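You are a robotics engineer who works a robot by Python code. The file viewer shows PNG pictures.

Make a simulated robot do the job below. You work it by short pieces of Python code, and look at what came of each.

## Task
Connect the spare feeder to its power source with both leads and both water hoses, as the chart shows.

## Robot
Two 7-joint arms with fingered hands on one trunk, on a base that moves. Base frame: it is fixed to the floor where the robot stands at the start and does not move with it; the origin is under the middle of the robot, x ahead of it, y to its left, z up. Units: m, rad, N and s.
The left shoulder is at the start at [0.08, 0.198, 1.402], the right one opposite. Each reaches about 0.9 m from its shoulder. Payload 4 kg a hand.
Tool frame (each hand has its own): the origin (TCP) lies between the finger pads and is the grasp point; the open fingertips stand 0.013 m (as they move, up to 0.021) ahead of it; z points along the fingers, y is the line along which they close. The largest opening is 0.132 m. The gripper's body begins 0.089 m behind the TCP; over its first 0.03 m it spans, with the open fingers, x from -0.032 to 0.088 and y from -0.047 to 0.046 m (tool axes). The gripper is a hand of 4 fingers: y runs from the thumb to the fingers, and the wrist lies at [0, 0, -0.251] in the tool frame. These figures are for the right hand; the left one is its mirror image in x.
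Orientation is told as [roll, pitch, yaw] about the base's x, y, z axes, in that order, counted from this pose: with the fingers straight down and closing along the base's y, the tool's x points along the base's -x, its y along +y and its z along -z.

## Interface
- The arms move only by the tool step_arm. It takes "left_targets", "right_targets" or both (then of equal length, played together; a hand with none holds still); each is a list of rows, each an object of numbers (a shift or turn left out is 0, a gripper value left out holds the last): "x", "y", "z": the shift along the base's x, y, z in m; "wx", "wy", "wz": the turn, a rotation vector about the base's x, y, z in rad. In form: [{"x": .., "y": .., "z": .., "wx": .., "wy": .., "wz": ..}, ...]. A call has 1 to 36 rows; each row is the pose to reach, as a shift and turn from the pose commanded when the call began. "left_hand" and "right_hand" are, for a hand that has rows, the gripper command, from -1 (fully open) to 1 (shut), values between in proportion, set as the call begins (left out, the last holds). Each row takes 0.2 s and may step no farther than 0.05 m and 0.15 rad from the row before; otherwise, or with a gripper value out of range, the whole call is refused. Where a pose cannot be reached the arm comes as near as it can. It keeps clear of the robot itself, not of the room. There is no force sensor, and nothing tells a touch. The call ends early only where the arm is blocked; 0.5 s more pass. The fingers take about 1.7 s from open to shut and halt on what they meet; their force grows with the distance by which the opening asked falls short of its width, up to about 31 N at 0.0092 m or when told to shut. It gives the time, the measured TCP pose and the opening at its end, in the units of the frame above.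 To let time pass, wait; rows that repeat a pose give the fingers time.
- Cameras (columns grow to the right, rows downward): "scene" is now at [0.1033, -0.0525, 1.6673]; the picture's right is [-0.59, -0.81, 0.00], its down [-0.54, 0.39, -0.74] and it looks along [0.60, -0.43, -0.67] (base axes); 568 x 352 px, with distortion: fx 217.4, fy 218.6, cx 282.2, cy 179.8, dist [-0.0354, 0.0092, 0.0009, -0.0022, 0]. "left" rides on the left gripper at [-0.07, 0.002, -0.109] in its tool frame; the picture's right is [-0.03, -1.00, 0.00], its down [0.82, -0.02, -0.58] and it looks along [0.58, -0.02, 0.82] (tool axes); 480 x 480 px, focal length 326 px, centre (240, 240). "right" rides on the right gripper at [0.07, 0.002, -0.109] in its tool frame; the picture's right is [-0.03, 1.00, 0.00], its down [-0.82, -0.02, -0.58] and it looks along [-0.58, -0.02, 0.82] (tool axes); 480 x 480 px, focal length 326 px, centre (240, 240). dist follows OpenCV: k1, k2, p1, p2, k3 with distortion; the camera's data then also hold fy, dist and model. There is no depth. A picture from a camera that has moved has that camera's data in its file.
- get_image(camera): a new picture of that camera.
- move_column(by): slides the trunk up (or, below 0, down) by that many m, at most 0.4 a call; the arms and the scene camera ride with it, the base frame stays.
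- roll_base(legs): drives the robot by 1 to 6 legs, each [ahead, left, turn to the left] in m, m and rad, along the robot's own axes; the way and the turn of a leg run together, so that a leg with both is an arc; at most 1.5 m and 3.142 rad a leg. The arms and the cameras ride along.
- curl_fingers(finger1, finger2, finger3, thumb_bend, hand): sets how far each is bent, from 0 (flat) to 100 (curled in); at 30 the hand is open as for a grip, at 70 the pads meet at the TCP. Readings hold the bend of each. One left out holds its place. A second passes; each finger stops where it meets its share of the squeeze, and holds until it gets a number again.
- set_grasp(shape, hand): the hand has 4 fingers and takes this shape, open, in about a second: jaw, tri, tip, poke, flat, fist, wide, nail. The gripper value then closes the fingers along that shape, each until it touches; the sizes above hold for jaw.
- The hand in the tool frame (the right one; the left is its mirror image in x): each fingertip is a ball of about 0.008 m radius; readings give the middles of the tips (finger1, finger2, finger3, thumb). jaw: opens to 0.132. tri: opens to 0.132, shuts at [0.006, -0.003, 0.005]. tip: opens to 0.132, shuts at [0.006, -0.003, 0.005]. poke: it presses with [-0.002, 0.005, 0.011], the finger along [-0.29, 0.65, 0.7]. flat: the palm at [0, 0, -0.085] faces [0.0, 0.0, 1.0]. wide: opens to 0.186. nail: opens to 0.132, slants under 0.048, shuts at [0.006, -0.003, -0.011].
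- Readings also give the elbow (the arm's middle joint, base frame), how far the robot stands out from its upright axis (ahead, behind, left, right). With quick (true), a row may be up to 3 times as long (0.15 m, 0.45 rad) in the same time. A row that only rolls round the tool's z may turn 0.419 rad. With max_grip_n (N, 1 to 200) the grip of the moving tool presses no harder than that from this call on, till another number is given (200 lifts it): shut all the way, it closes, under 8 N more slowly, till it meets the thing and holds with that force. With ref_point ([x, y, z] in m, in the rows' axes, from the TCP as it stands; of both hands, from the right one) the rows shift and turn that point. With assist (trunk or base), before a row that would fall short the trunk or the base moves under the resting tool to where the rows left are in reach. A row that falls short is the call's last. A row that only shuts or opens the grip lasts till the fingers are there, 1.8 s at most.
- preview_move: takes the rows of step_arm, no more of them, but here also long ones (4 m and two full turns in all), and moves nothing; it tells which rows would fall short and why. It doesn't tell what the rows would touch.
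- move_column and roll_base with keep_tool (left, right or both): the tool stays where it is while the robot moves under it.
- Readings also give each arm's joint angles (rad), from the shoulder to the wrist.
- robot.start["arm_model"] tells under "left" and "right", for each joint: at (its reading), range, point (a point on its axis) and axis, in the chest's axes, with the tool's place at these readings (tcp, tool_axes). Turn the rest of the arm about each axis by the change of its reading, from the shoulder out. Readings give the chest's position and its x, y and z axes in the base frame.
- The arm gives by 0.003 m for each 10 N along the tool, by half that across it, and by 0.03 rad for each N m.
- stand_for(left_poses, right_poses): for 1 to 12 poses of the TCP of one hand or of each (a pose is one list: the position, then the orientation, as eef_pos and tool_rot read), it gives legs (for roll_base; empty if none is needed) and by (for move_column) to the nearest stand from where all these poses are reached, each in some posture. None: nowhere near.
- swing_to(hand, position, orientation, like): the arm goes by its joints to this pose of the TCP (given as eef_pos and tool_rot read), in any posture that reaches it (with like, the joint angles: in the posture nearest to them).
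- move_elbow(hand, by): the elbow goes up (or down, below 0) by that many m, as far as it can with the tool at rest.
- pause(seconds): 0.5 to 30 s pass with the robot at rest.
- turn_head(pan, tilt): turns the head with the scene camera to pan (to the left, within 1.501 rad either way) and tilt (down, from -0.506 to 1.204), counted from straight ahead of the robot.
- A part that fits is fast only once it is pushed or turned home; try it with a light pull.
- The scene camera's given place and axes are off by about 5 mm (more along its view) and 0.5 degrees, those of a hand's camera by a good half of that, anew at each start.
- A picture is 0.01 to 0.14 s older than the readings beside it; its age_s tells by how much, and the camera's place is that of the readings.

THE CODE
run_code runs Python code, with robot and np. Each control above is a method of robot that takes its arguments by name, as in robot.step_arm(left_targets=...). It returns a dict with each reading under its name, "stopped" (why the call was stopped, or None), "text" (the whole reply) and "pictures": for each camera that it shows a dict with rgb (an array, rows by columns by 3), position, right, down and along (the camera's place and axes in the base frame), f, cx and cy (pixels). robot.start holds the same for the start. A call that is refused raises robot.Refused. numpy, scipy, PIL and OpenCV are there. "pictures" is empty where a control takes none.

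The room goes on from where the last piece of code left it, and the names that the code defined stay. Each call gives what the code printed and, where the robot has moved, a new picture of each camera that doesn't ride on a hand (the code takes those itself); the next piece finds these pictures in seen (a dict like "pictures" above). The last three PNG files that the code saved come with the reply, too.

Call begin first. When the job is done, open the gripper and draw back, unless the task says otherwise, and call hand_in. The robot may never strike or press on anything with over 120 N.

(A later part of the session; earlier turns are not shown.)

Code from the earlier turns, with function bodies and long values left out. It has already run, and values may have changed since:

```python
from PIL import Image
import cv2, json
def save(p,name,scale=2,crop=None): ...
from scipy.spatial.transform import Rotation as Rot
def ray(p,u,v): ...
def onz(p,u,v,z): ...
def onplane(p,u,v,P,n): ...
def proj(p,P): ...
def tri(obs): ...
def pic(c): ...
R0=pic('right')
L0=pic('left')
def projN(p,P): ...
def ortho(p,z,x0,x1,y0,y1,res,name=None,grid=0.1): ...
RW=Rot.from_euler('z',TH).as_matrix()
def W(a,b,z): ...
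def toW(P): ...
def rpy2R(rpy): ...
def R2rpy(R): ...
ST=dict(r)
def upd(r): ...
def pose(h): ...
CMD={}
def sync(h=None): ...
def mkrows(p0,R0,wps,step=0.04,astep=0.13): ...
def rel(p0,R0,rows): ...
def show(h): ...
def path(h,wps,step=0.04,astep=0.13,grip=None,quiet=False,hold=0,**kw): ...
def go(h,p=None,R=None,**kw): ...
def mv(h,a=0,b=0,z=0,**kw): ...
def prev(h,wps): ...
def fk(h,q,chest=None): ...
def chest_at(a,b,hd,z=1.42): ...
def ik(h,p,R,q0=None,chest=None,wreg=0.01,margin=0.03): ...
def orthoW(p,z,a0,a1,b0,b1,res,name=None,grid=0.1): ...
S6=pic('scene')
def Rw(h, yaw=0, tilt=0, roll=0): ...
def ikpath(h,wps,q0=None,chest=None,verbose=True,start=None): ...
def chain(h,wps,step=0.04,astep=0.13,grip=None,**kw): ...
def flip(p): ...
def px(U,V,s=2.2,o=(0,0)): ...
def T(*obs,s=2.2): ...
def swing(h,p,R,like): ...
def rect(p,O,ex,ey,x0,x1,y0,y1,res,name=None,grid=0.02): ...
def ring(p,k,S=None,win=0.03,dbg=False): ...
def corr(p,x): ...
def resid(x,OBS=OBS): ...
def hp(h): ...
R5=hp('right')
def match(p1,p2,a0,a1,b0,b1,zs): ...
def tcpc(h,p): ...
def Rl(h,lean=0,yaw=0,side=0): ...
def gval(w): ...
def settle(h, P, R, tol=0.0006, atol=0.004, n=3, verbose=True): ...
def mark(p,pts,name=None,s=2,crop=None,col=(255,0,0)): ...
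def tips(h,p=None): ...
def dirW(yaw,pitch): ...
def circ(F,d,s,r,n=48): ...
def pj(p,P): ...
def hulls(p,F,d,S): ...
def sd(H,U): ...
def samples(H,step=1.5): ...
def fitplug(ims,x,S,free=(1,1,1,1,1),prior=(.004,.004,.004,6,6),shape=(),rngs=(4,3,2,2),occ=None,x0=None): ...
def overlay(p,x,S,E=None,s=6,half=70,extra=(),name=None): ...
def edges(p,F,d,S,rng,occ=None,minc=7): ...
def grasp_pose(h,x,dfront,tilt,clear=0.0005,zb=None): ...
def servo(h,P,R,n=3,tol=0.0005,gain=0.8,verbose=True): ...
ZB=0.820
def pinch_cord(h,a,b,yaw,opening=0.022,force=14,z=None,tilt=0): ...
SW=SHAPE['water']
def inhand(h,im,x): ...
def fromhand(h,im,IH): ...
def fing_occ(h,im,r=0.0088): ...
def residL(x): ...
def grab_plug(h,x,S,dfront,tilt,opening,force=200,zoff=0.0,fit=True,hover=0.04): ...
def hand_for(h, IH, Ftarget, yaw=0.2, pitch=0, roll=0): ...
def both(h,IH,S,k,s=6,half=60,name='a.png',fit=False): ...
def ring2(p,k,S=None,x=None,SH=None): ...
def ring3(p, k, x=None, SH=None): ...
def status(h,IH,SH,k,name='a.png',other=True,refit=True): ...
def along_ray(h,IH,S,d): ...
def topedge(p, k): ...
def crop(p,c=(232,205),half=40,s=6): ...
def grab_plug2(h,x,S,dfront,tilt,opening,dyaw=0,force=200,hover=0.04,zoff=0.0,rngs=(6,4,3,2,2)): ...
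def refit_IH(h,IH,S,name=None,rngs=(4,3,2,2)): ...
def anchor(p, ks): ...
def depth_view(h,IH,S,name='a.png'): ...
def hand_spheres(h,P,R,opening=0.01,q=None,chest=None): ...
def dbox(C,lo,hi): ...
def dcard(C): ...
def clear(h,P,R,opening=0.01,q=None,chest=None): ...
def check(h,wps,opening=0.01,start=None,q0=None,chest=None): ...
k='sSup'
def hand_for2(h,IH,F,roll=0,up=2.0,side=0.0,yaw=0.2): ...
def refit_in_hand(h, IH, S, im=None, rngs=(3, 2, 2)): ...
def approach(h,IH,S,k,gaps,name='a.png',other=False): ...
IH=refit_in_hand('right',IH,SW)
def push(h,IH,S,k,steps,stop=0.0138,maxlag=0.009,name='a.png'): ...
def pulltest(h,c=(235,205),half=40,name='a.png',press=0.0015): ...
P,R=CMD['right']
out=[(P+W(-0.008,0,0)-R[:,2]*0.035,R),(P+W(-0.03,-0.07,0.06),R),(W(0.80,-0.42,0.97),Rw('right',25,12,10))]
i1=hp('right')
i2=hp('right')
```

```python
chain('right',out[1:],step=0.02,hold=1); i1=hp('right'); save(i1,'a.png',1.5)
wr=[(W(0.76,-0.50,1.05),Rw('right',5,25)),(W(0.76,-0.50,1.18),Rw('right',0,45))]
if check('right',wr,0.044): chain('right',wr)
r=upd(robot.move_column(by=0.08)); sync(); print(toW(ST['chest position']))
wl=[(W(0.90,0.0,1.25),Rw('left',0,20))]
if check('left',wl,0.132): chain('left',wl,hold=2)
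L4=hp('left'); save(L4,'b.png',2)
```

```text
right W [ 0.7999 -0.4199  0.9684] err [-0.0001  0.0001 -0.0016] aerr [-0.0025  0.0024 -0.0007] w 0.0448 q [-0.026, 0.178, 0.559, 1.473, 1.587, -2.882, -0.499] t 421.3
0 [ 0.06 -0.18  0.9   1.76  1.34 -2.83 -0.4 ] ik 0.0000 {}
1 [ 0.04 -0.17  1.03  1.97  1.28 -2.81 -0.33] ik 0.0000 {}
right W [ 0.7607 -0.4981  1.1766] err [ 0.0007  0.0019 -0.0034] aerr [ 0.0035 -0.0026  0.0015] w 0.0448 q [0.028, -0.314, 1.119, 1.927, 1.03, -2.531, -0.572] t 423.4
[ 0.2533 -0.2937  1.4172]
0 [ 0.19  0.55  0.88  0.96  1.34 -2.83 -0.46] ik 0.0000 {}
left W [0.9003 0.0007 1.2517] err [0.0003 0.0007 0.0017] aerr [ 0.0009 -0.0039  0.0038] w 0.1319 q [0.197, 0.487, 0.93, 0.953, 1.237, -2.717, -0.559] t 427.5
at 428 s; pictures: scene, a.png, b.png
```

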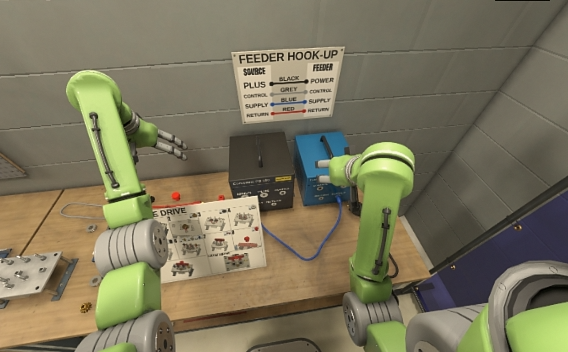

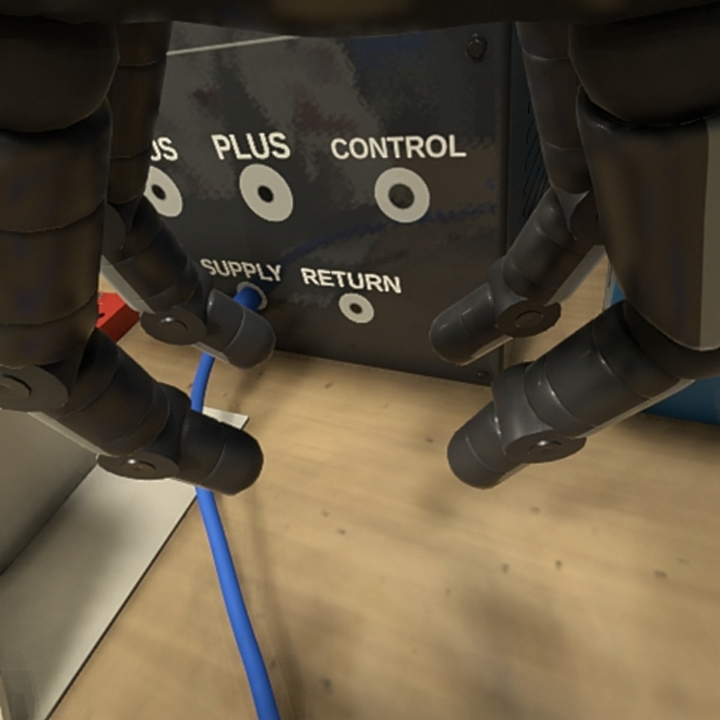

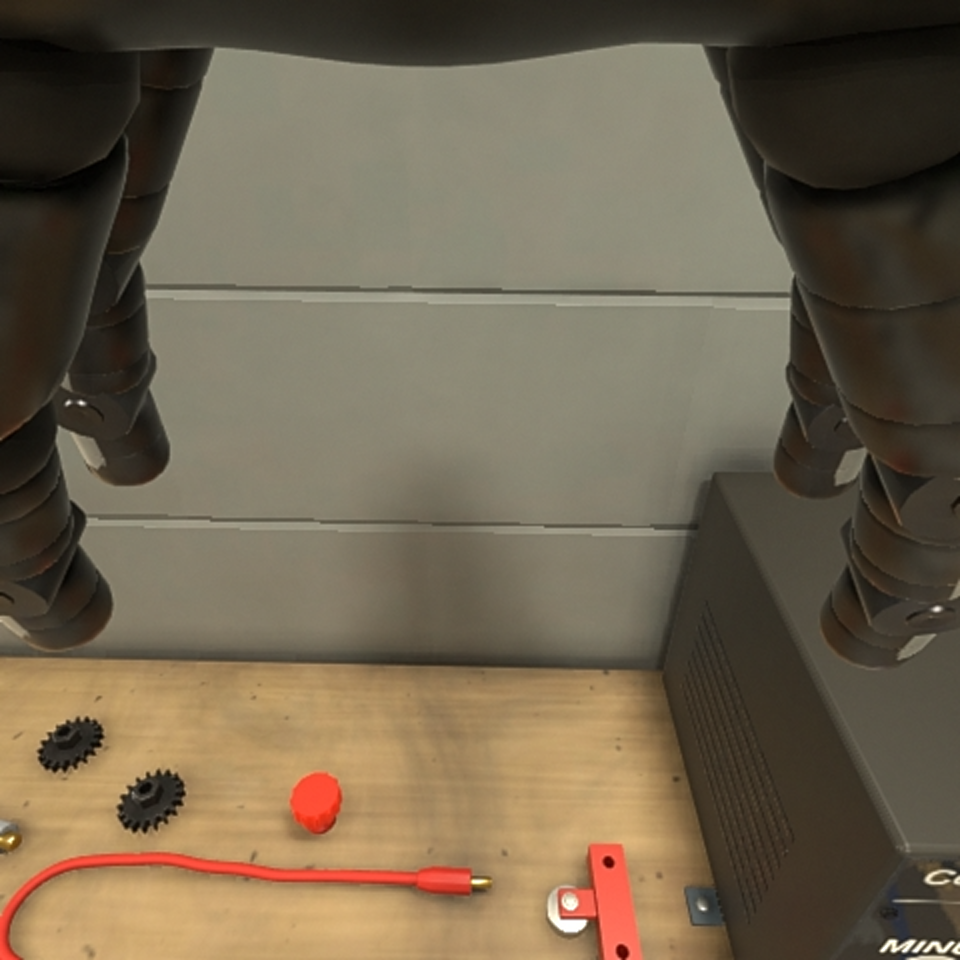

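```python
for U,V in [(345,808),(315,808),(360,790),(915,805)]: print('foot',toW(onz(S6,*px(U,V,2.5),0.0)))
for z in (0.15,0.2,0.25,0.3): print(z,'base front',toW(onz(R5,*px(420,919,2),z))[0]-0.19, onz(L0,*px(310,266,1.5),z)[0]-0.003, toW(onz(seen['scene'],290,338,z))[0]-0.253)
for z in (0.2,0.25,0.3): print(z,'shelf front',toW(onz(S6,*px(700,765,2.5),z))[0],toW(onz(flip(R0) if False else R0,*px(350,243,1.5),z))[0])
```

```text
foot [ 0.5769  0.6782 -0.    ]
foot [0.577  0.7609 0.    ]
foot [0.6208 0.657  0.    ]
foot [ 0.5657 -0.881   0.    ]
0.15 base front 0.23754638528085303 0.2706064547179615 0.23420350703907078
0.2 base front 0.24547016733000926 0.29341415145418775 0.23022955176825788
0.25 base front 0.2533939493791656 0.316221848190414 0.22625559649744498
0.3 base front 0.2613177314283219 0.3390295449266403 0.22228164122663208
0.2 shelf front 0.6122795429769996 0.599856689198592
0.25 shelf front 0.5956649601697671 0.5806323269235378
0.3 shelf front 0.5790503773625344 0.5614079646484836
at 428 s; pictures: none, as the robot has not moved
```

```python
r=upd(robot.roll_base(legs=[[0.0,0.40,0]])); sync(); print(toW(ST['chest position']),ST['robot x, y, heading'])
r=upd(robot.turn_head(pan=0.0,tilt=0.85))
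wl=[(W(0.92,0.28,1.12),Rw('left',0,0))]
if check('left',wl,0.132): chain('left',wl,hold=2)
L5=hp('left'); save(L5,'a.png',2); orthoW(L5,ZB+0.004,0.78,1.2,-0.1,0.62,0.0006,'b.png',grid=0.05);
```

```text
[0.2557 0.0911 1.4326] [0.2704, 0.0017, -0.35]
0 [-0.02  0.78  0.48  0.68  1.   -2.52 -0.55] ik 0.0000 {}
left W [0.9172 0.2835 1.1218] err [-0.0028  0.0035  0.0018] aerr [-0.005   0.001  -0.0036] w 0.1319 q [-0.007, 0.703, 0.681, 0.518, 0.944, -2.442, -0.62] t 433.9
at 434 s; pictures: scene, a.png, b.png
```

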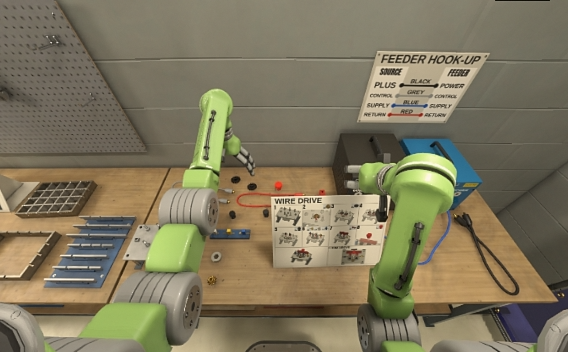

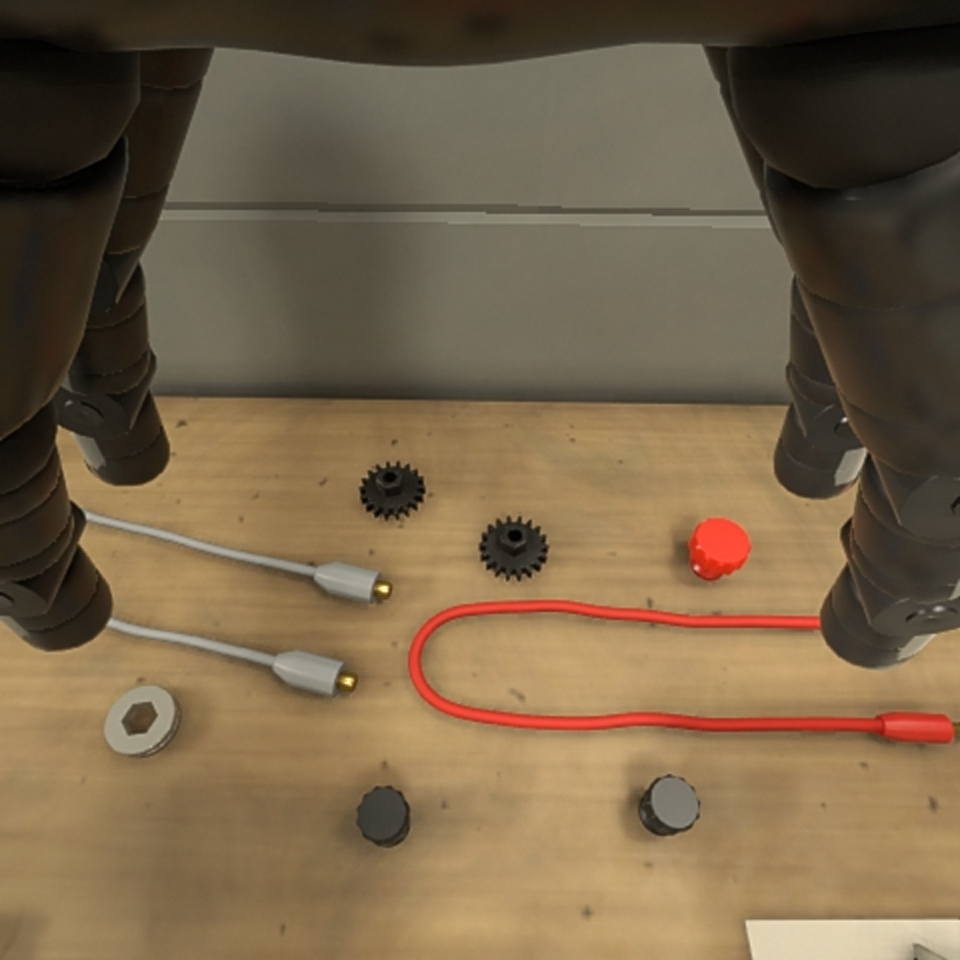

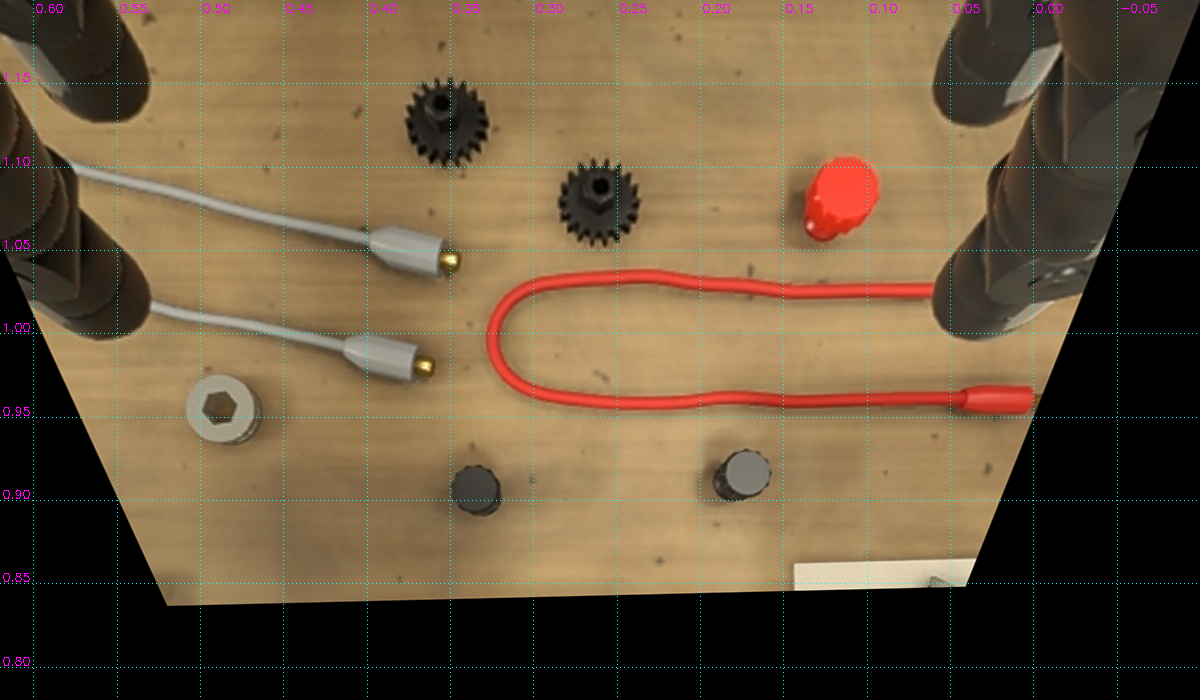

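```python
REF_L5=L5
def pair_pose(h,a,b,zc,yaw,tilt,roll=0):
    # pose with the rear pair's ball centres at (a,b,zc)
    R=Rw(h,yaw,tilt,roll); sg=1 if h=='right' else -1
    return W(a,b,zc)-R@np.array([sg*0.018,0,0.0055]),R
go('left',grip=gval(0.02),hold=3,quiet=True)
chain('left',[(W(0.95,0.32,1.02),Rw('left',0,22))])
wr=[(W(0.74,-0.13,1.30),Rw('right',0,60))]
if check('right',wr,0.044): chain('right',wr)
r=upd(robot.move_column(by=-0.15,keep_tool='left')); sync(); print(toW(ST['chest position'])); show('left'); show('right')
wl=[pair_pose('left',1.0,0.3235,0.875,0,25),pair_pose('left',1.0,0.3235,0.829,0,25)]
check('left',wl,0.02)
```

```text
left W [0.9481 0.3228 1.0171] err [-0.0019  0.0028 -0.0029] aerr [-0.0019 -0.      0.0007] w 0.0197 q [0.061, 0.382, 0.499, 0.979, 0.576, -1.777, -1.073] t 438.4
0 [ 0.14 -0.29  0.82  2.31  0.94 -2.25 -0.81] ik 0.0000 {}
right W [ 0.7402 -0.1269  1.3038] err [0.0002 0.0031 0.0038] aerr [-0.005  -0.0018 -0.0017] w 0.0448 q [0.119, -0.297, 0.841, 2.313, 0.929, -2.271, -0.789] t 439.5
[0.256  0.095  1.2907]
left W [0.948  0.3193 1.0151] err [0. 0. 0.] aerr [0. 0. 0.] w 0.0197 q [0.061, 0.483, 0.674, 1.014, 0.822, -2.234, -0.819] t 442.6
right W [ 0.7412 -0.1263  1.154 ] err [0. 0. 0.] aerr [0. 0. 0.] w 0.0448 q [0.115, -0.25, 0.749, 2.363, 0.935, -2.285, -0.778] t 442.6
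0 [ 0.06  0.71  0.25  0.79  0.48 -1.57 -1.16] ik 0.0000 {'bench': (0.047, 'finger')}
1 [ 0.06  0.75  0.15  0.72  0.42 -1.4  -1.23] ik 0.0000 {'bench': (0.001, 'finger')}
at 443 s; pictures: scene
```

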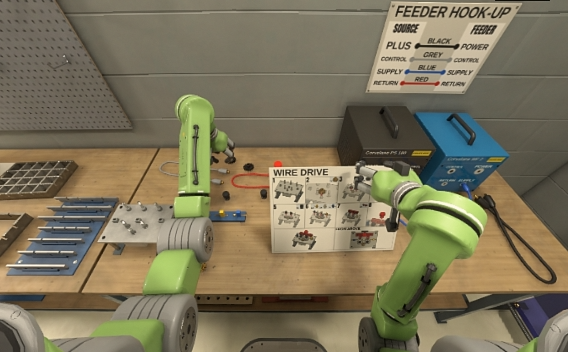

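```python
chain('left',wl[:1],step=0.025,hold=2)
im=hp('left'); print(toW(tcpc('left',im)[0]))
mark(im,tips('left',im)+[W(1.0,0.3235,ZB+0.0035)],'a.png'); orthoW(im,ZB+0.0035,0.94,1.08,0.25,0.40,0.0002,'b.png',grid=0.01);
print(np.round(ST['left_fingertips'],4))
```

```text
left W [1.0151 0.3243 0.8894] err [0.0011 0.0008 0.0018] aerr [-0.0036 -0.0017 -0.0023] w 0.0197 q [0.061, 0.702, 0.269, 0.796, 0.496, -1.583, -1.161] t 445.3
[1.0154 0.3232 0.8898]
[[-0.0186  0.0182  0.0052]
 [ 0.0172  0.0174  0.0049]
 [ 0.0183 -0.0189  0.0048]
 [-0.0185 -0.0176  0.0049]]
at 445 s; pictures: scene, a.png, b.png
```

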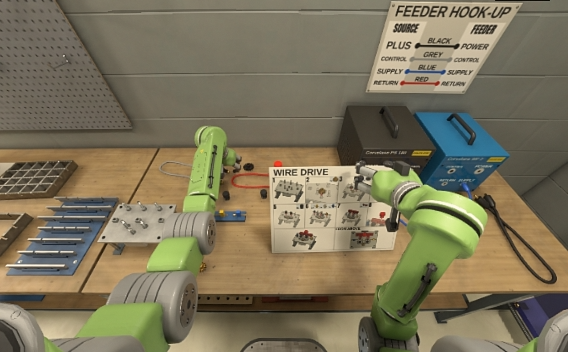

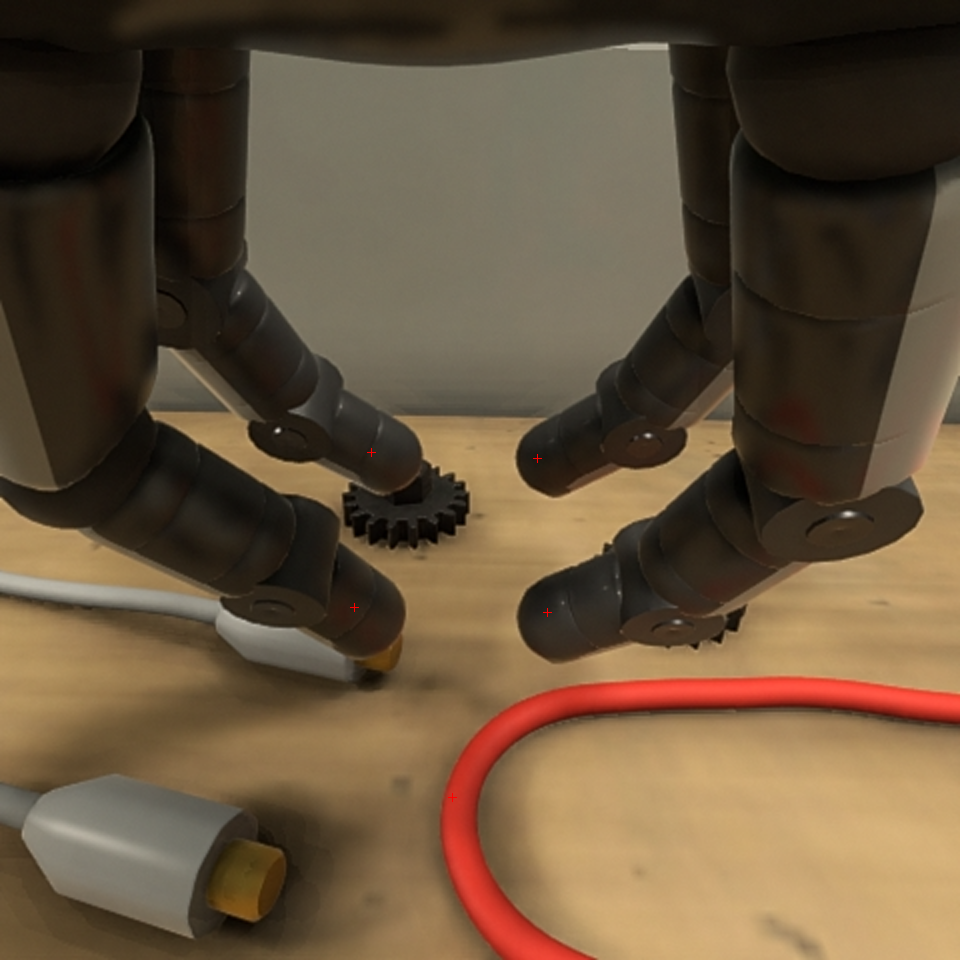

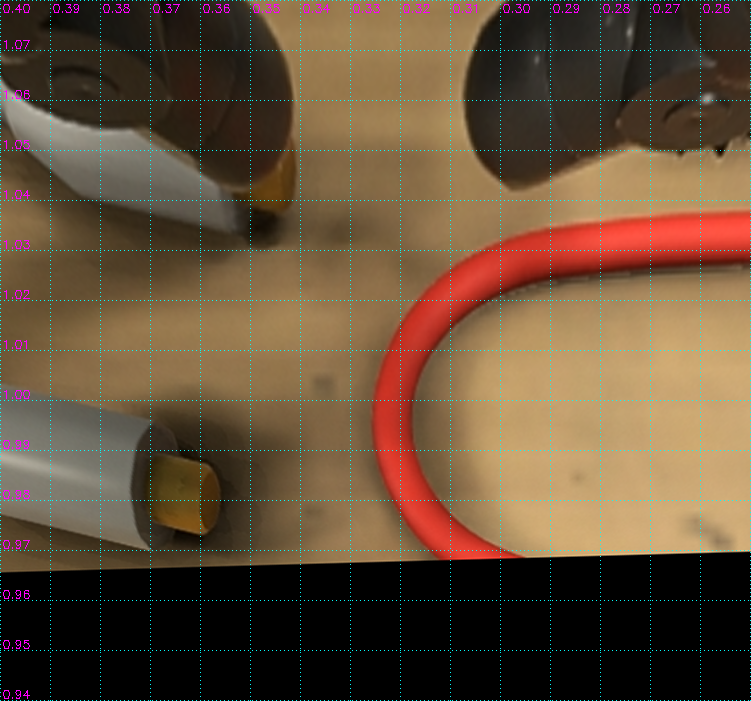

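```python
chain('left',[pair_pose('left',0.999,0.3228,0.842,0,25)],step=0.012,hold=1)
chain('left',[pair_pose('left',0.999,0.3228,0.8262,0,25)],step=0.004,hold=2)
i1=hp('left'); print(toW(tips('left')[0]))
go('left',grip=1,hold=4,max_grip_n=16); print(ST['left_fingertips']); i2=hp('left')
mv('left',z=0.035,step=0.008,hold=2); print(ST['left_fingertips']); i3=hp('left')
Image.fromarray(np.hstack([i1['rgb'],i2['rgb'],i3['rgb']])).save('a.png'); save(pic('scene'),'b.png',5,(150,120,330,230))
```

```text
left W [1.0128 0.3234 0.8564] err [-0.0002  0.0006  0.0018] aerr [-0.0027  0.0003  0.0001] w 0.0197 q [0.061, 0.703, 0.218, 0.766, 0.457, -1.482, -1.203] t 446.3
left W [1.0136 0.3233 0.8423] err [0.0006 0.0005 0.0035] aerr [-0.0054 -0.0007 -0.0031] w 0.0198 q [0.063, 0.719, 0.183, 0.737, 0.436, -1.422, -1.227] t 447.6
[0.9989 0.305  0.8298]
left W [1.0135 0.325  0.8437] err [0.0005 0.0022 0.0049] aerr [ 0.     -0.0007  0.0004] w 0.0001 q [0.063, 0.724, 0.183, 0.733, 0.435, -1.424, -1.227] t 449.1
[[-0.0177, 0.0087, 0.0067], [0.0177, 0.0054, 0.006], [0.0175, -0.0045, 0.007], [-0.0187, -0.0075, 0.0073]]
left W [1.0132 0.3219 0.8761] err [ 0.0002 -0.0009  0.0023] aerr [-0.0027  0.0003 -0.0019] w 0.0001 q [0.059, 0.688, 0.262, 0.787, 0.482, -1.546, -1.175] t 450.7
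[[-0.0177, 0.0087, 0.0067], [0.0177, 0.0054, 0.006], [0.0175, -0.0045, 0.007], [-0.0187, -0.0075, 0.0073]]
at 451 s; pictures: scene, a.png, b.png
```

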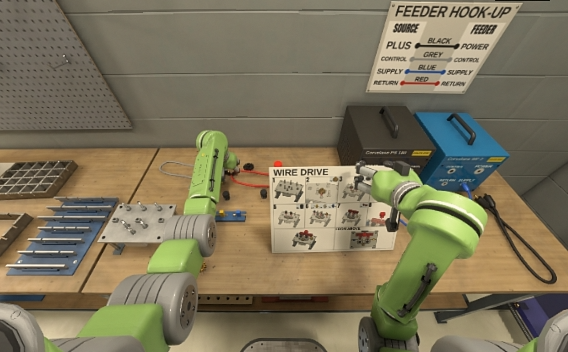

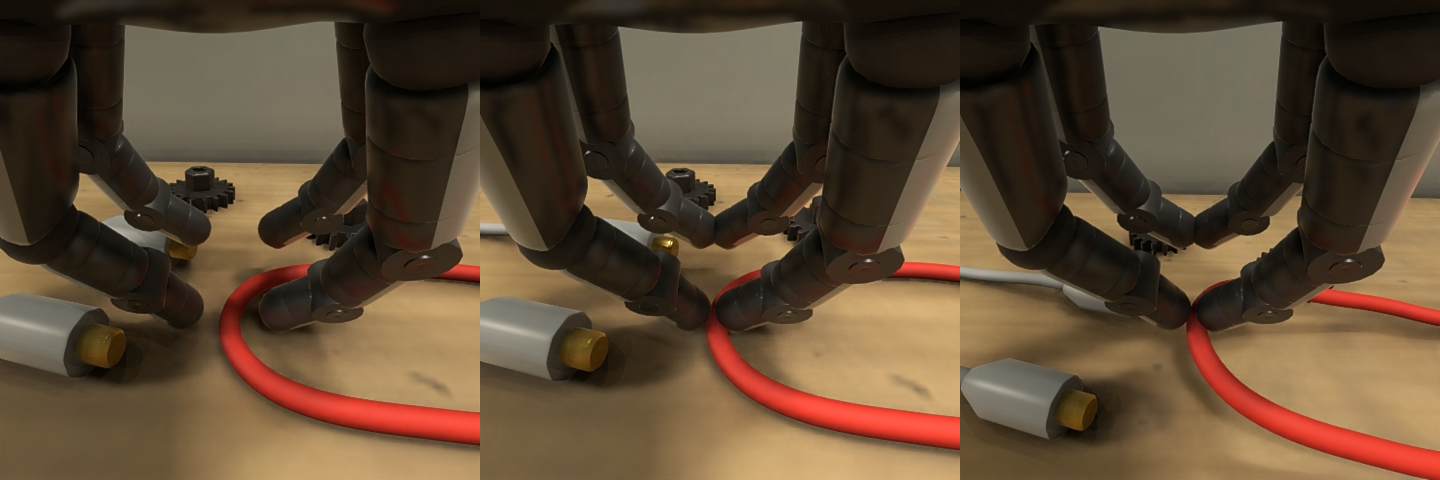

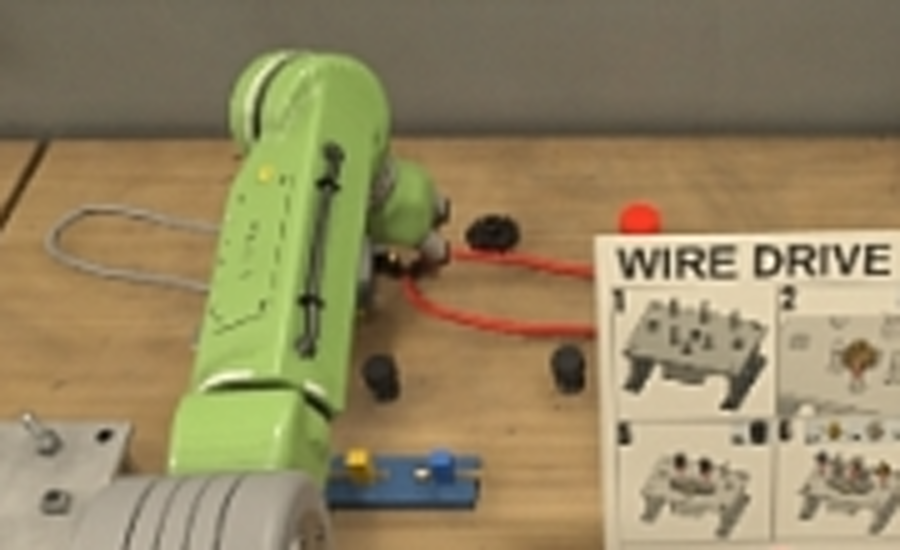

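```python
chain('left',[pair_pose('left',0.997,0.322,0.92,0,25)],step=0.012)
r=upd(robot.move_column(by=0.08,keep_tool='left')); sync(); print(toW(ST['chest position'])); show('left')
wr=[(W(0.85,-0.13,1.25),Rw('right',30,40)),(W(0.95,-0.10,1.18),Rl('right',20,80))]
if check('right',wr,0.132): chain('right',wr,grip=-1,hold=2)
i0=hp('right')
chain('left',[pair_pose('left',0.995,0.30,1.01,0,25)],step=0.012,hold=1); i1=hp('right')
chain('left',[pair_pose('left',0.995,0.25,1.09,0,27)],step=0.012,hold=1); i2=hp('right')
Image.fromarray(np.hstack([i0['rgb'],i1['rgb'],i2['rgb']])).save('a.png'); print(ST['left_fingertips'])
```

```text
left W [1.0114 0.3217 0.9345] err [ 0.0004 -0.0003  0.0019] aerr [-0.0027  0.0003 -0.0019] w 0.0001 q [0.059, 0.668, 0.382, 0.833, 0.56, -1.735, -1.091] t 452.2
[0.2561 0.0948 1.3663]
left W [1.0113 0.3221 0.9341] err [0. 0. 0.] aerr [0. 0. 0.] w 0.0001 q [0.059, 0.675, 0.265, 0.745, 0.456, -1.48, -1.203] t 454.1
0 [ 0.28  0.21  1.13  1.26  1.69 -2.7  -0.84] ik 0.0000 {}
1 [-0.01  0.83  0.35  1.19  1.17 -2.72 -1.8 ] ik 0.0000 {}
right W [ 0.9492 -0.1001  1.1822] err [-0.0008 -0.0001  0.0022] aerr [-0.0001  0.0022 -0.0045] w 0.1301 q [-0.01, 0.686, 0.675, 0.96, 1.054, -2.592, -1.901] t 457.6
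left W [1.01   0.3    1.0211] err [ 0.001  -0.     -0.0015] aerr [-0.0027 -0.0007  0.0001] w 0.0001 q [0.021, 0.661, 0.384, 0.867, 0.56, -1.772, -1.037] t 459.5
left W [1.0084 0.2509 1.1008] err [-0.0002  0.0009 -0.0023] aerr [-0.0009 -0.0008  0.001 ] w 0.0001 q [-0.068, 0.668, 0.529, 0.888, 0.614, -1.969, -0.86] t 461.7
[[-0.0177, 0.0087, 0.0067], [0.0177, 0.0054, 0.006], [0.0175, -0.0045, 0.007], [-0.0187, -0.0075, 0.0073]]
at 462 s; pictures: scene, a.png
```

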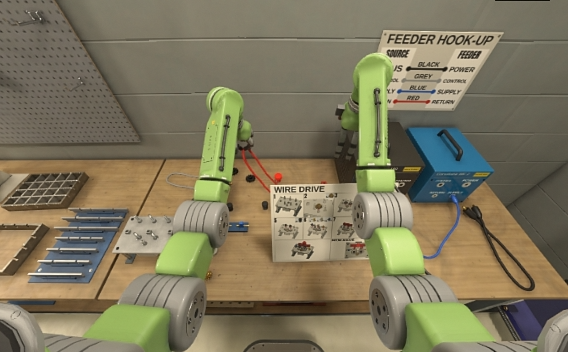

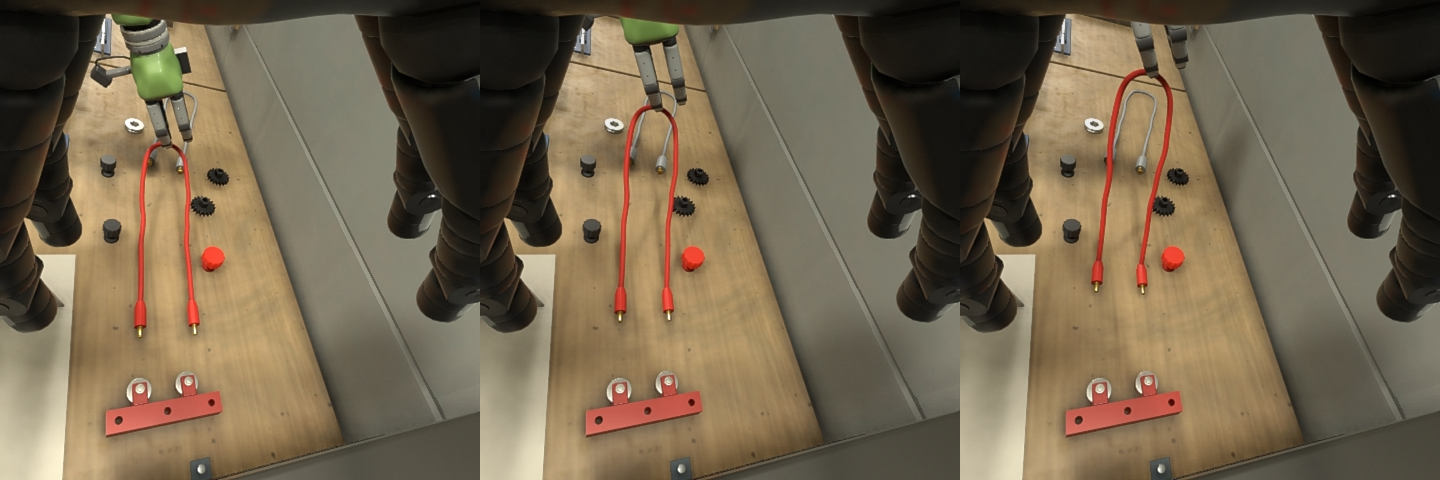

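```python
chain('left',[pair_pose('left',0.993,0.185,1.145,0,29)],step=0.01,hold=1); i0=hp('right')
chain('left',[pair_pose('left',0.992,0.16,1.19,0,30)],step=0.008,hold=1); i1=hp('right')
chain('left',[pair_pose('left',0.99,0.16,1.27,0,33)],step=0.012,hold=2); i2=hp('right')
Image.fromarray(np.hstack([i0['rgb'],i1['rgb'],i2['rgb']])).save('a.png'); print(ST['left_fingertips'])
```

```text
left W [1.0046 0.185  1.1598] err [-0.0015 -0.      0.0013] aerr [0.0017 0.0011 0.0034] w 0.0001 q [-0.188, 0.733, 0.595, 0.845, 0.6, -2.063, -0.714] t 464.6
left W [1.004  0.1609 1.2057] err [-0.0008  0.0009  0.0019] aerr [ 0.0017 -0.0034  0.0034] w 0.0001 q [-0.234, 0.803, 0.634, 0.799, 0.609, -2.126, -0.649] t 466.8
left W [1.0029 0.1593 1.2856] err [ 0.0008 -0.0007  0.0012] aerr [0.005  0.001  0.0027] w 0.0001 q [-0.241, 0.916, 0.679, 0.759, 0.658, -2.236, -0.595] t 469.3
[[-0.0177, 0.0087, 0.0067], [0.0177, 0.0054, 0.006], [0.0175, -0.0045, 0.007], [-0.0184, -0.0068, 0.007]]
at 470 s; pictures: scene, a.png
```

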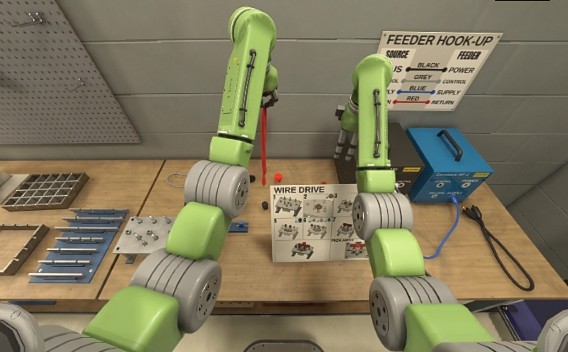

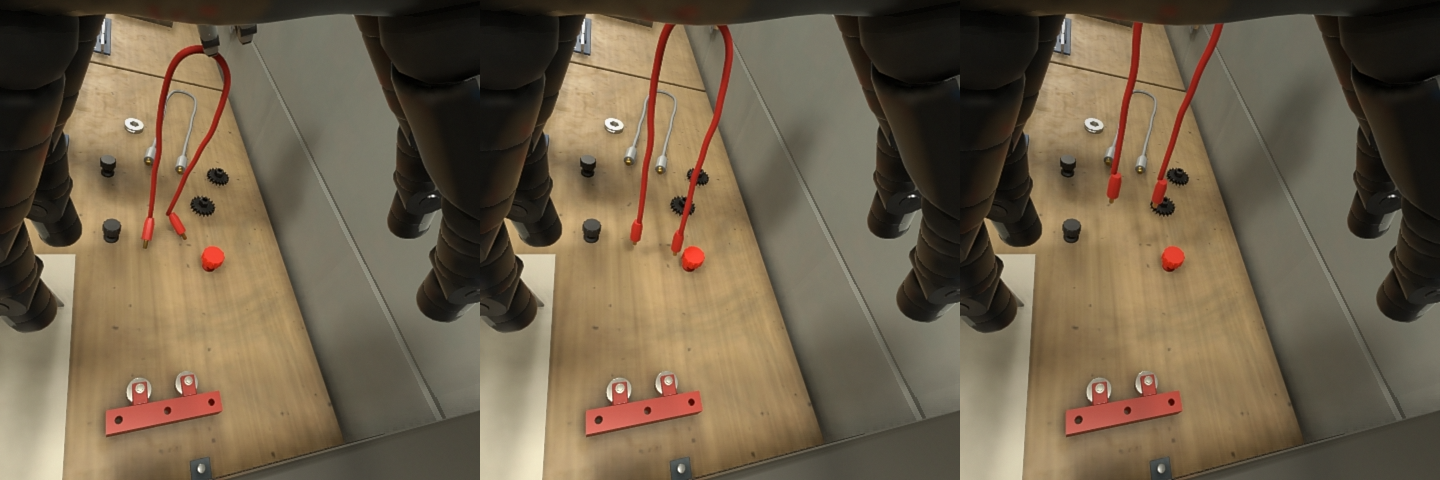

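```python
wr=[(W(0.86,-0.14,1.25),Rw('right',30,40)),(W(0.78,-0.14,1.25),Rw('right',0,50))]
if check('right',wr,0.132): chain('right',wr)
r=upd(robot.move_column(by=0.05)); sync(); print(toW(ST['chest position']))
wl=[pair_pose('left',0.96,0.17,1.42,0,40),pair_pose('left',0.90,0.20,1.51,0,45)]
if check('left',wl,0.01):
    chain('left',wl,step=0.015,hold=2); print(ST['left_fingertips'])
    S=pic('scene'); save(S,'a.png',2); save(hp('left'),'b.png',1.5)
```

```text
0 [ 0.29  0.11  1.36  1.02  1.49 -2.48 -1.1 ] ik 0.0000 {}
1 [ 0.14 -0.39  1.35  1.75  0.98 -2.33 -0.77] ik 0.0000 {}
right W [ 0.7771 -0.1411  1.2494] err [-0.0029 -0.0011 -0.0006] aerr [0.0026 0.0017 0.0001] w 0.1301 q [0.147, -0.429, 1.421, 1.716, 0.977, -2.321, -0.78] t 477.3
[0.2563 0.094  1.4155]
0 [-0.25  0.96  0.83  0.77  0.74 -2.4  -0.52] ik 0.0000 {}
1 [-0.23  0.95  1.14  0.68  0.93 -2.65 -0.37] ik 0.0000 {}
left W [0.9093 0.199  1.5273] err [ 0.0005 -0.001   0.0007] aerr [-0.0007  0.0044 -0.0043] w 0.0001 q [-0.222, 0.934, 1.218, 0.597, 0.892, -2.599, -0.414] t 483.5
[[-0.0177, 0.0087, 0.0067], [0.0177, 0.0054, 0.006], [0.0175, -0.0045, 0.007], [-0.0184, -0.0068, 0.007]]
at 485 s; pictures: scene, a.png, b.png
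```

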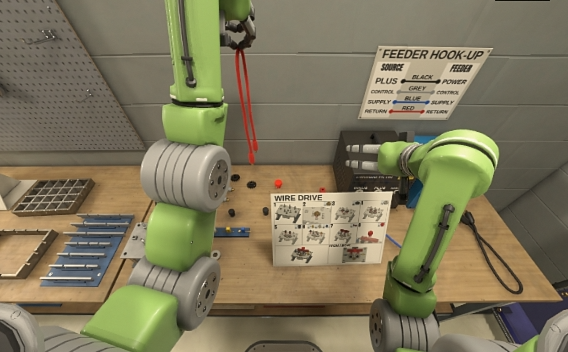

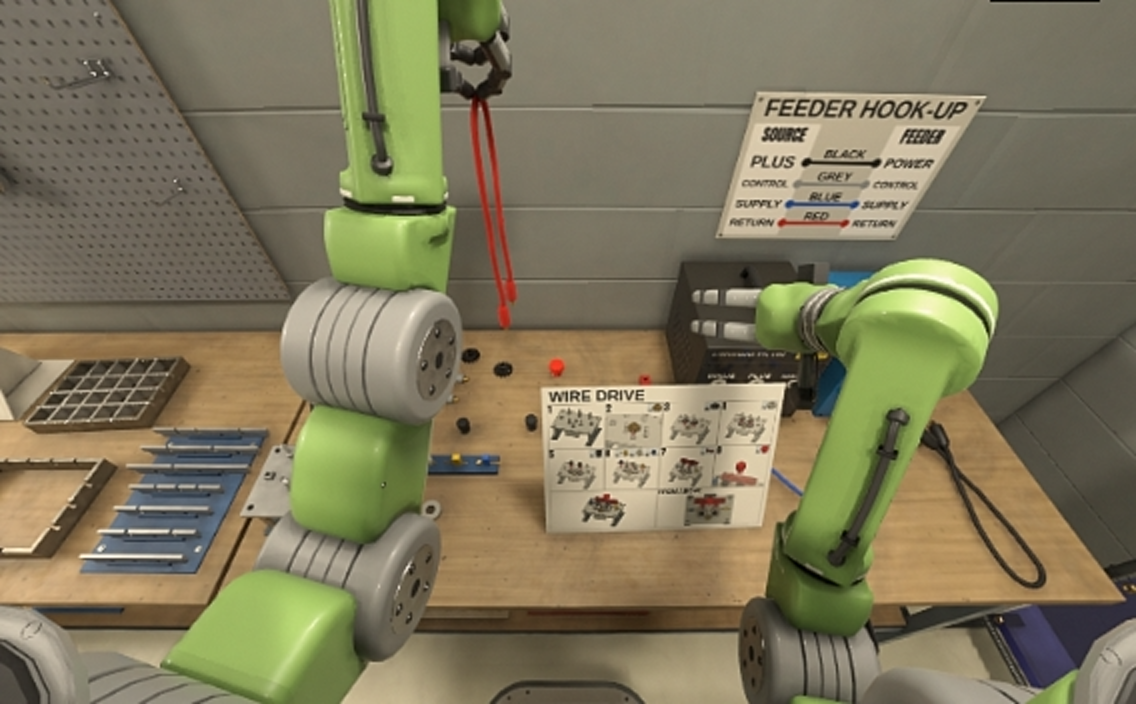

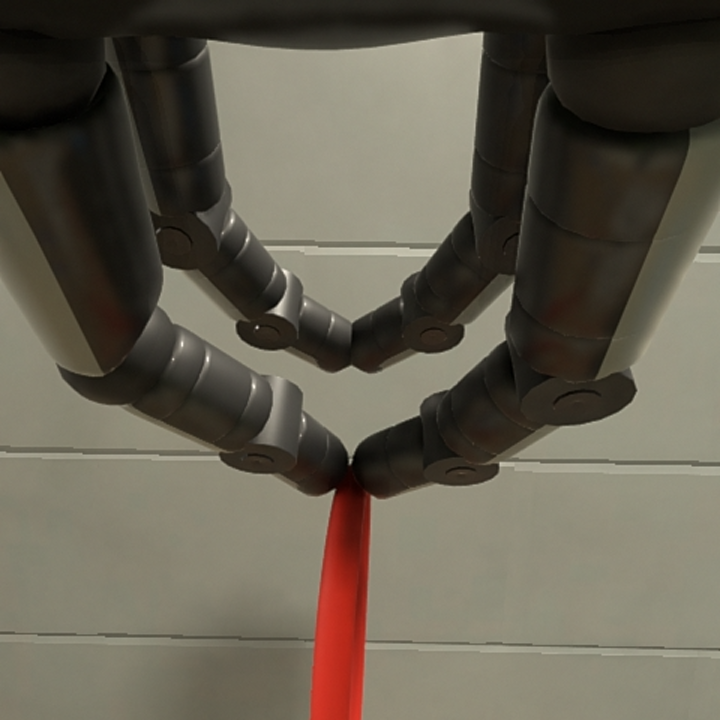

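```python
r=upd(robot.roll_base(legs=[[0.0,-0.67,0]])); sync(); print(toW(ST['chest position']),ST['robot x, y, heading']); show('left'); show('right'); print(ST['left_fingertips'])
upd(robot.pause(seconds=1.0))
```

```text
[ 0.2529 -0.552   1.4169] [0.0491, -0.5999, -0.353]
left W [ 0.9065 -0.4464  1.5282] err [0. 0. 0.] aerr [0. 0. 0.] w 0.0001 q [-0.218, 0.932, 1.22, 0.597, 0.895, -2.599, -0.414] t 492.4
right W [ 0.7733 -0.787   1.2996] err [0. 0. 0.] aerr [0. 0. 0.] w 0.1301 q [0.143, -0.436, 1.426, 1.714, 0.969, -2.314, -0.785] t 492.4
[[-0.0177, 0.0087, 0.0067], [0.0177, 0.0054, 0.006], [0.0175, -0.0045, 0.007], [-0.0184, -0.0068, 0.007]]
at 494 s; pictures: scene
```

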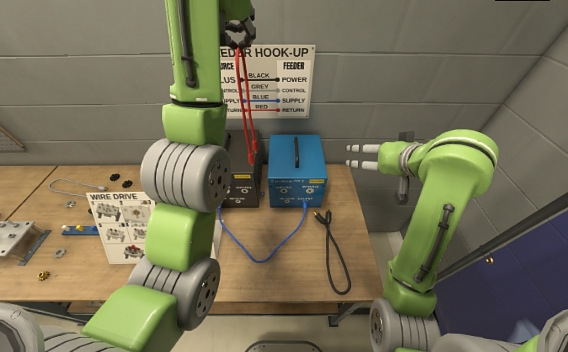

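```python
def Rlt(h,lean,yaw,tilt): return RW@Rot.from_euler('y',-lean,degrees=True).as_matrix()@RW.T@Rw(h,yaw,tilt)
def pp(h,a,b,z,R): return W(a,b,z)-R@np.array([(1 if h=='right' else -1)*0.018,0,0.0055]),R
B0=-0.465
w1=[pp('left',0.84,B0,1.42,Rlt('left',25,30,25)),pp('left',0.84,B0,1.30,Rlt('left',35,90,15)),pp('left',0.86,B0,1.20,Rlt('left',35,90,15))]
w2=[pp('left',0.865,B0,1.165,Rlt('left',35,90,15)),pp('left',0.80,B0,1.125,Rlt('left',33,90,15)),pp('left',0.70,B0,1.035,Rlt('left',28,90,15)),pp('left',0.61,B0,0.93,Rlt('left',18,90,15)),pp('left',0.57,B0,0.86,Rlt('left',8,90,15)),pp('left',0.565,B0,0.835,Rlt('left',5,90,15))]
ok=check('left',w1+w2)
wr=[(W(0.76,-0.80,1.10),Rw('right',70,35))]
ok2=check('right',wr,0.132)
```

```text
0 [-0.45  0.4   1.42  0.92  0.49 -2.62  0.08] ik 0.0000 {}
1 [-0.42  0.07  1.55  0.83  0.48 -2.52  1.19] ik 0.0000 {}
2 [-0.4  -0.06  1.35  0.99  0.3  -2.22  1.06] ik 0.0000 {}
3 [-0.4  -0.09  1.28  1.01  0.25 -2.12  1.02] ik 0.0000 {}
4 [-0.46 -0.37  1.34  1.2   0.26 -2.16  1.1 ] ik 0.0000 {}
5 [-0.58 -0.74  1.29  1.44  0.23 -2.1   1.23] ik 0.0000 {}
6 [-0.68 -0.88  1.17  1.43  0.27 -2.02  1.36] ik 0.0000 {}
7 [-0.68 -0.82  1.09  1.29  0.36 -1.98  1.35] ik 0.0000 {'bench': (0.03, 'finger')}
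8 [-0.66 -0.76  1.05  1.21  0.37 -1.95  1.32] ik 0.0000 {'bench': (0.006, 'finger')}
0 [ 0.46 -0.13  1.16  1.03  1.88 -2.75 -1.74] ik 0.0000 {}
at 494 s; pictures: none, as the robot has not moved
```

```python
chain('right',wr)
chain('left',w1,step=0.015,astep=0.07); upd(robot.pause(seconds=1.5))
im=hp('right'); save(im,'a.png',2); print(ST['left_fingertips'])
```

```text
right W [ 0.7619 -0.7968  1.1004] err [0.0019 0.0032 0.0004] aerr [ 0.0037 -0.0048  0.007 ] w 0.1301 q [0.45, -0.157, 1.192, 1.023, 1.857, -2.721, -1.766] t 499.9
left W [ 0.854  -0.4471  1.2069] err [-0.0003  0.0019 -0.0013] aerr [ 0.0014 -0.0065  0.0009] w 0.0001 q [-0.394, -0.065, 1.372, 0.99, 0.311, -2.236, 1.052] t 506.7
[[-0.0178, 0.0079, 0.0062], [0.0177, 0.0054, 0.006], [0.0175, -0.0045, 0.007], [-0.0177, -0.0079, 0.0067]]
at 509 s; pictures: scene, a.png
```

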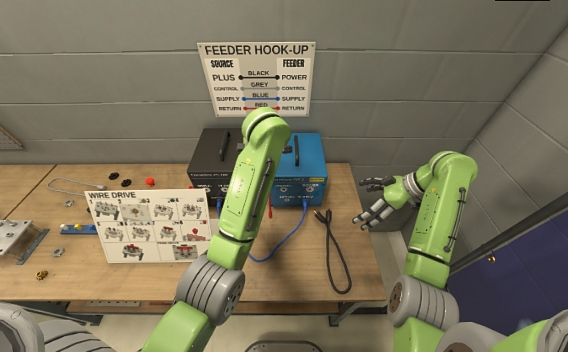

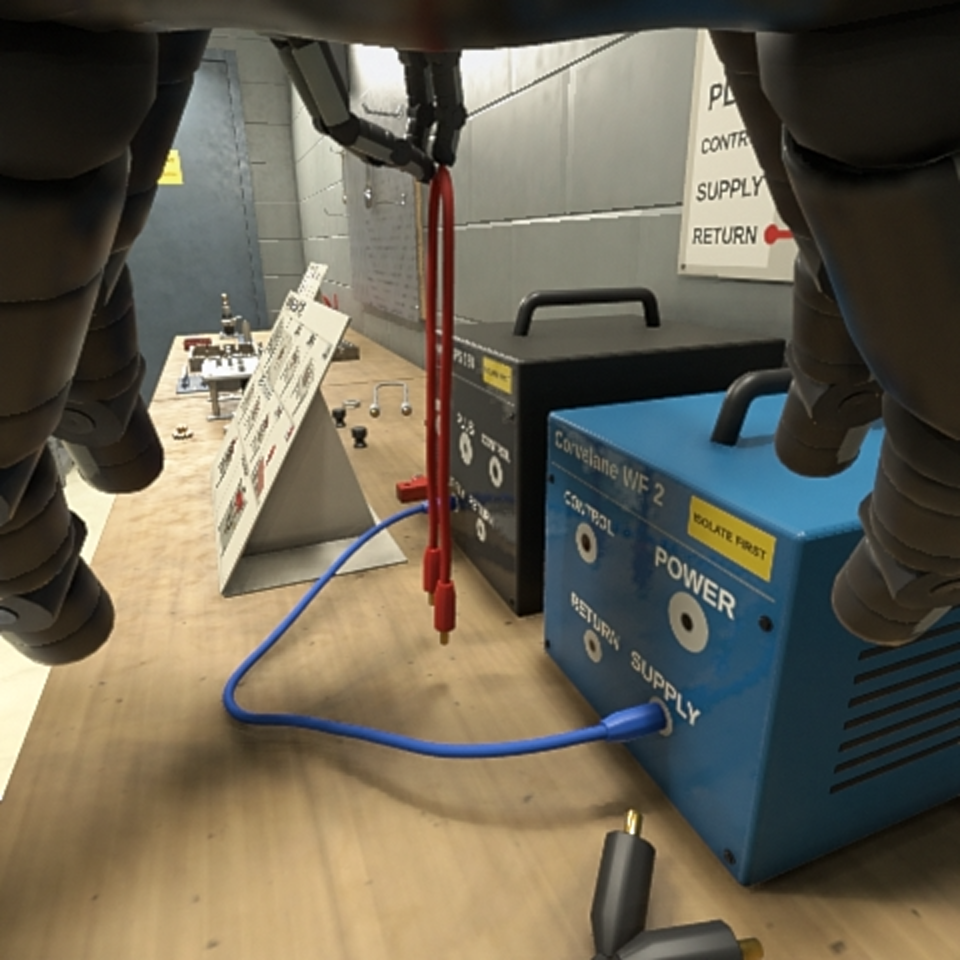

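```python
w2=[pp('left',0.89,B0,1.19,Rlt('left',35,90,15)),pp('left',0.885,B0,1.168,Rlt('left',35,90,15)),pp('left',0.81,B0,1.13,Rlt('left',33,90,15)),pp('left',0.70,B0,1.035,Rlt('left',28,90,15))]
chain('left',w2,step=0.012); i1=hp('right')
w3=[pp('left',0.61,B0,0.93,Rlt('left',18,90,15)),pp('left',0.57,B0,0.865,Rlt('left',8,90,15))]
chain('left',w3,step=0.012,hold=1); i2=hp('right')
Image.fromarray(np.hstack([i1['rgb'],i2['rgb']])).resize((1440,720)).save('a.png'); print(ST['left_fingertips'])
```

```text
left W [ 0.6938 -0.4456  1.0429] err [-0.0015  0.0034 -0.0009] aerr [ 0.0037 -0.0023 -0.003 ] w 0.0001 q [-0.567, -0.775, 1.337, 1.433, 0.227, -2.1, 1.216] t 518.6
left W [ 0.5662 -0.4468  0.8721] err [-0.0024  0.0023 -0.0028] aerr [ 0.0009 -0.0034  0.0006] w 0.0001 q [-0.672, -0.881, 1.166, 1.297, 0.37, -2.0, 1.347] t 523.2
[[-0.0181, 0.0086, 0.0076], [0.0177, 0.0054, 0.006], [0.0175, -0.0045, 0.007], [-0.0177, -0.0079, 0.0067]]
at 523 s; pictures: scene, a.png
```

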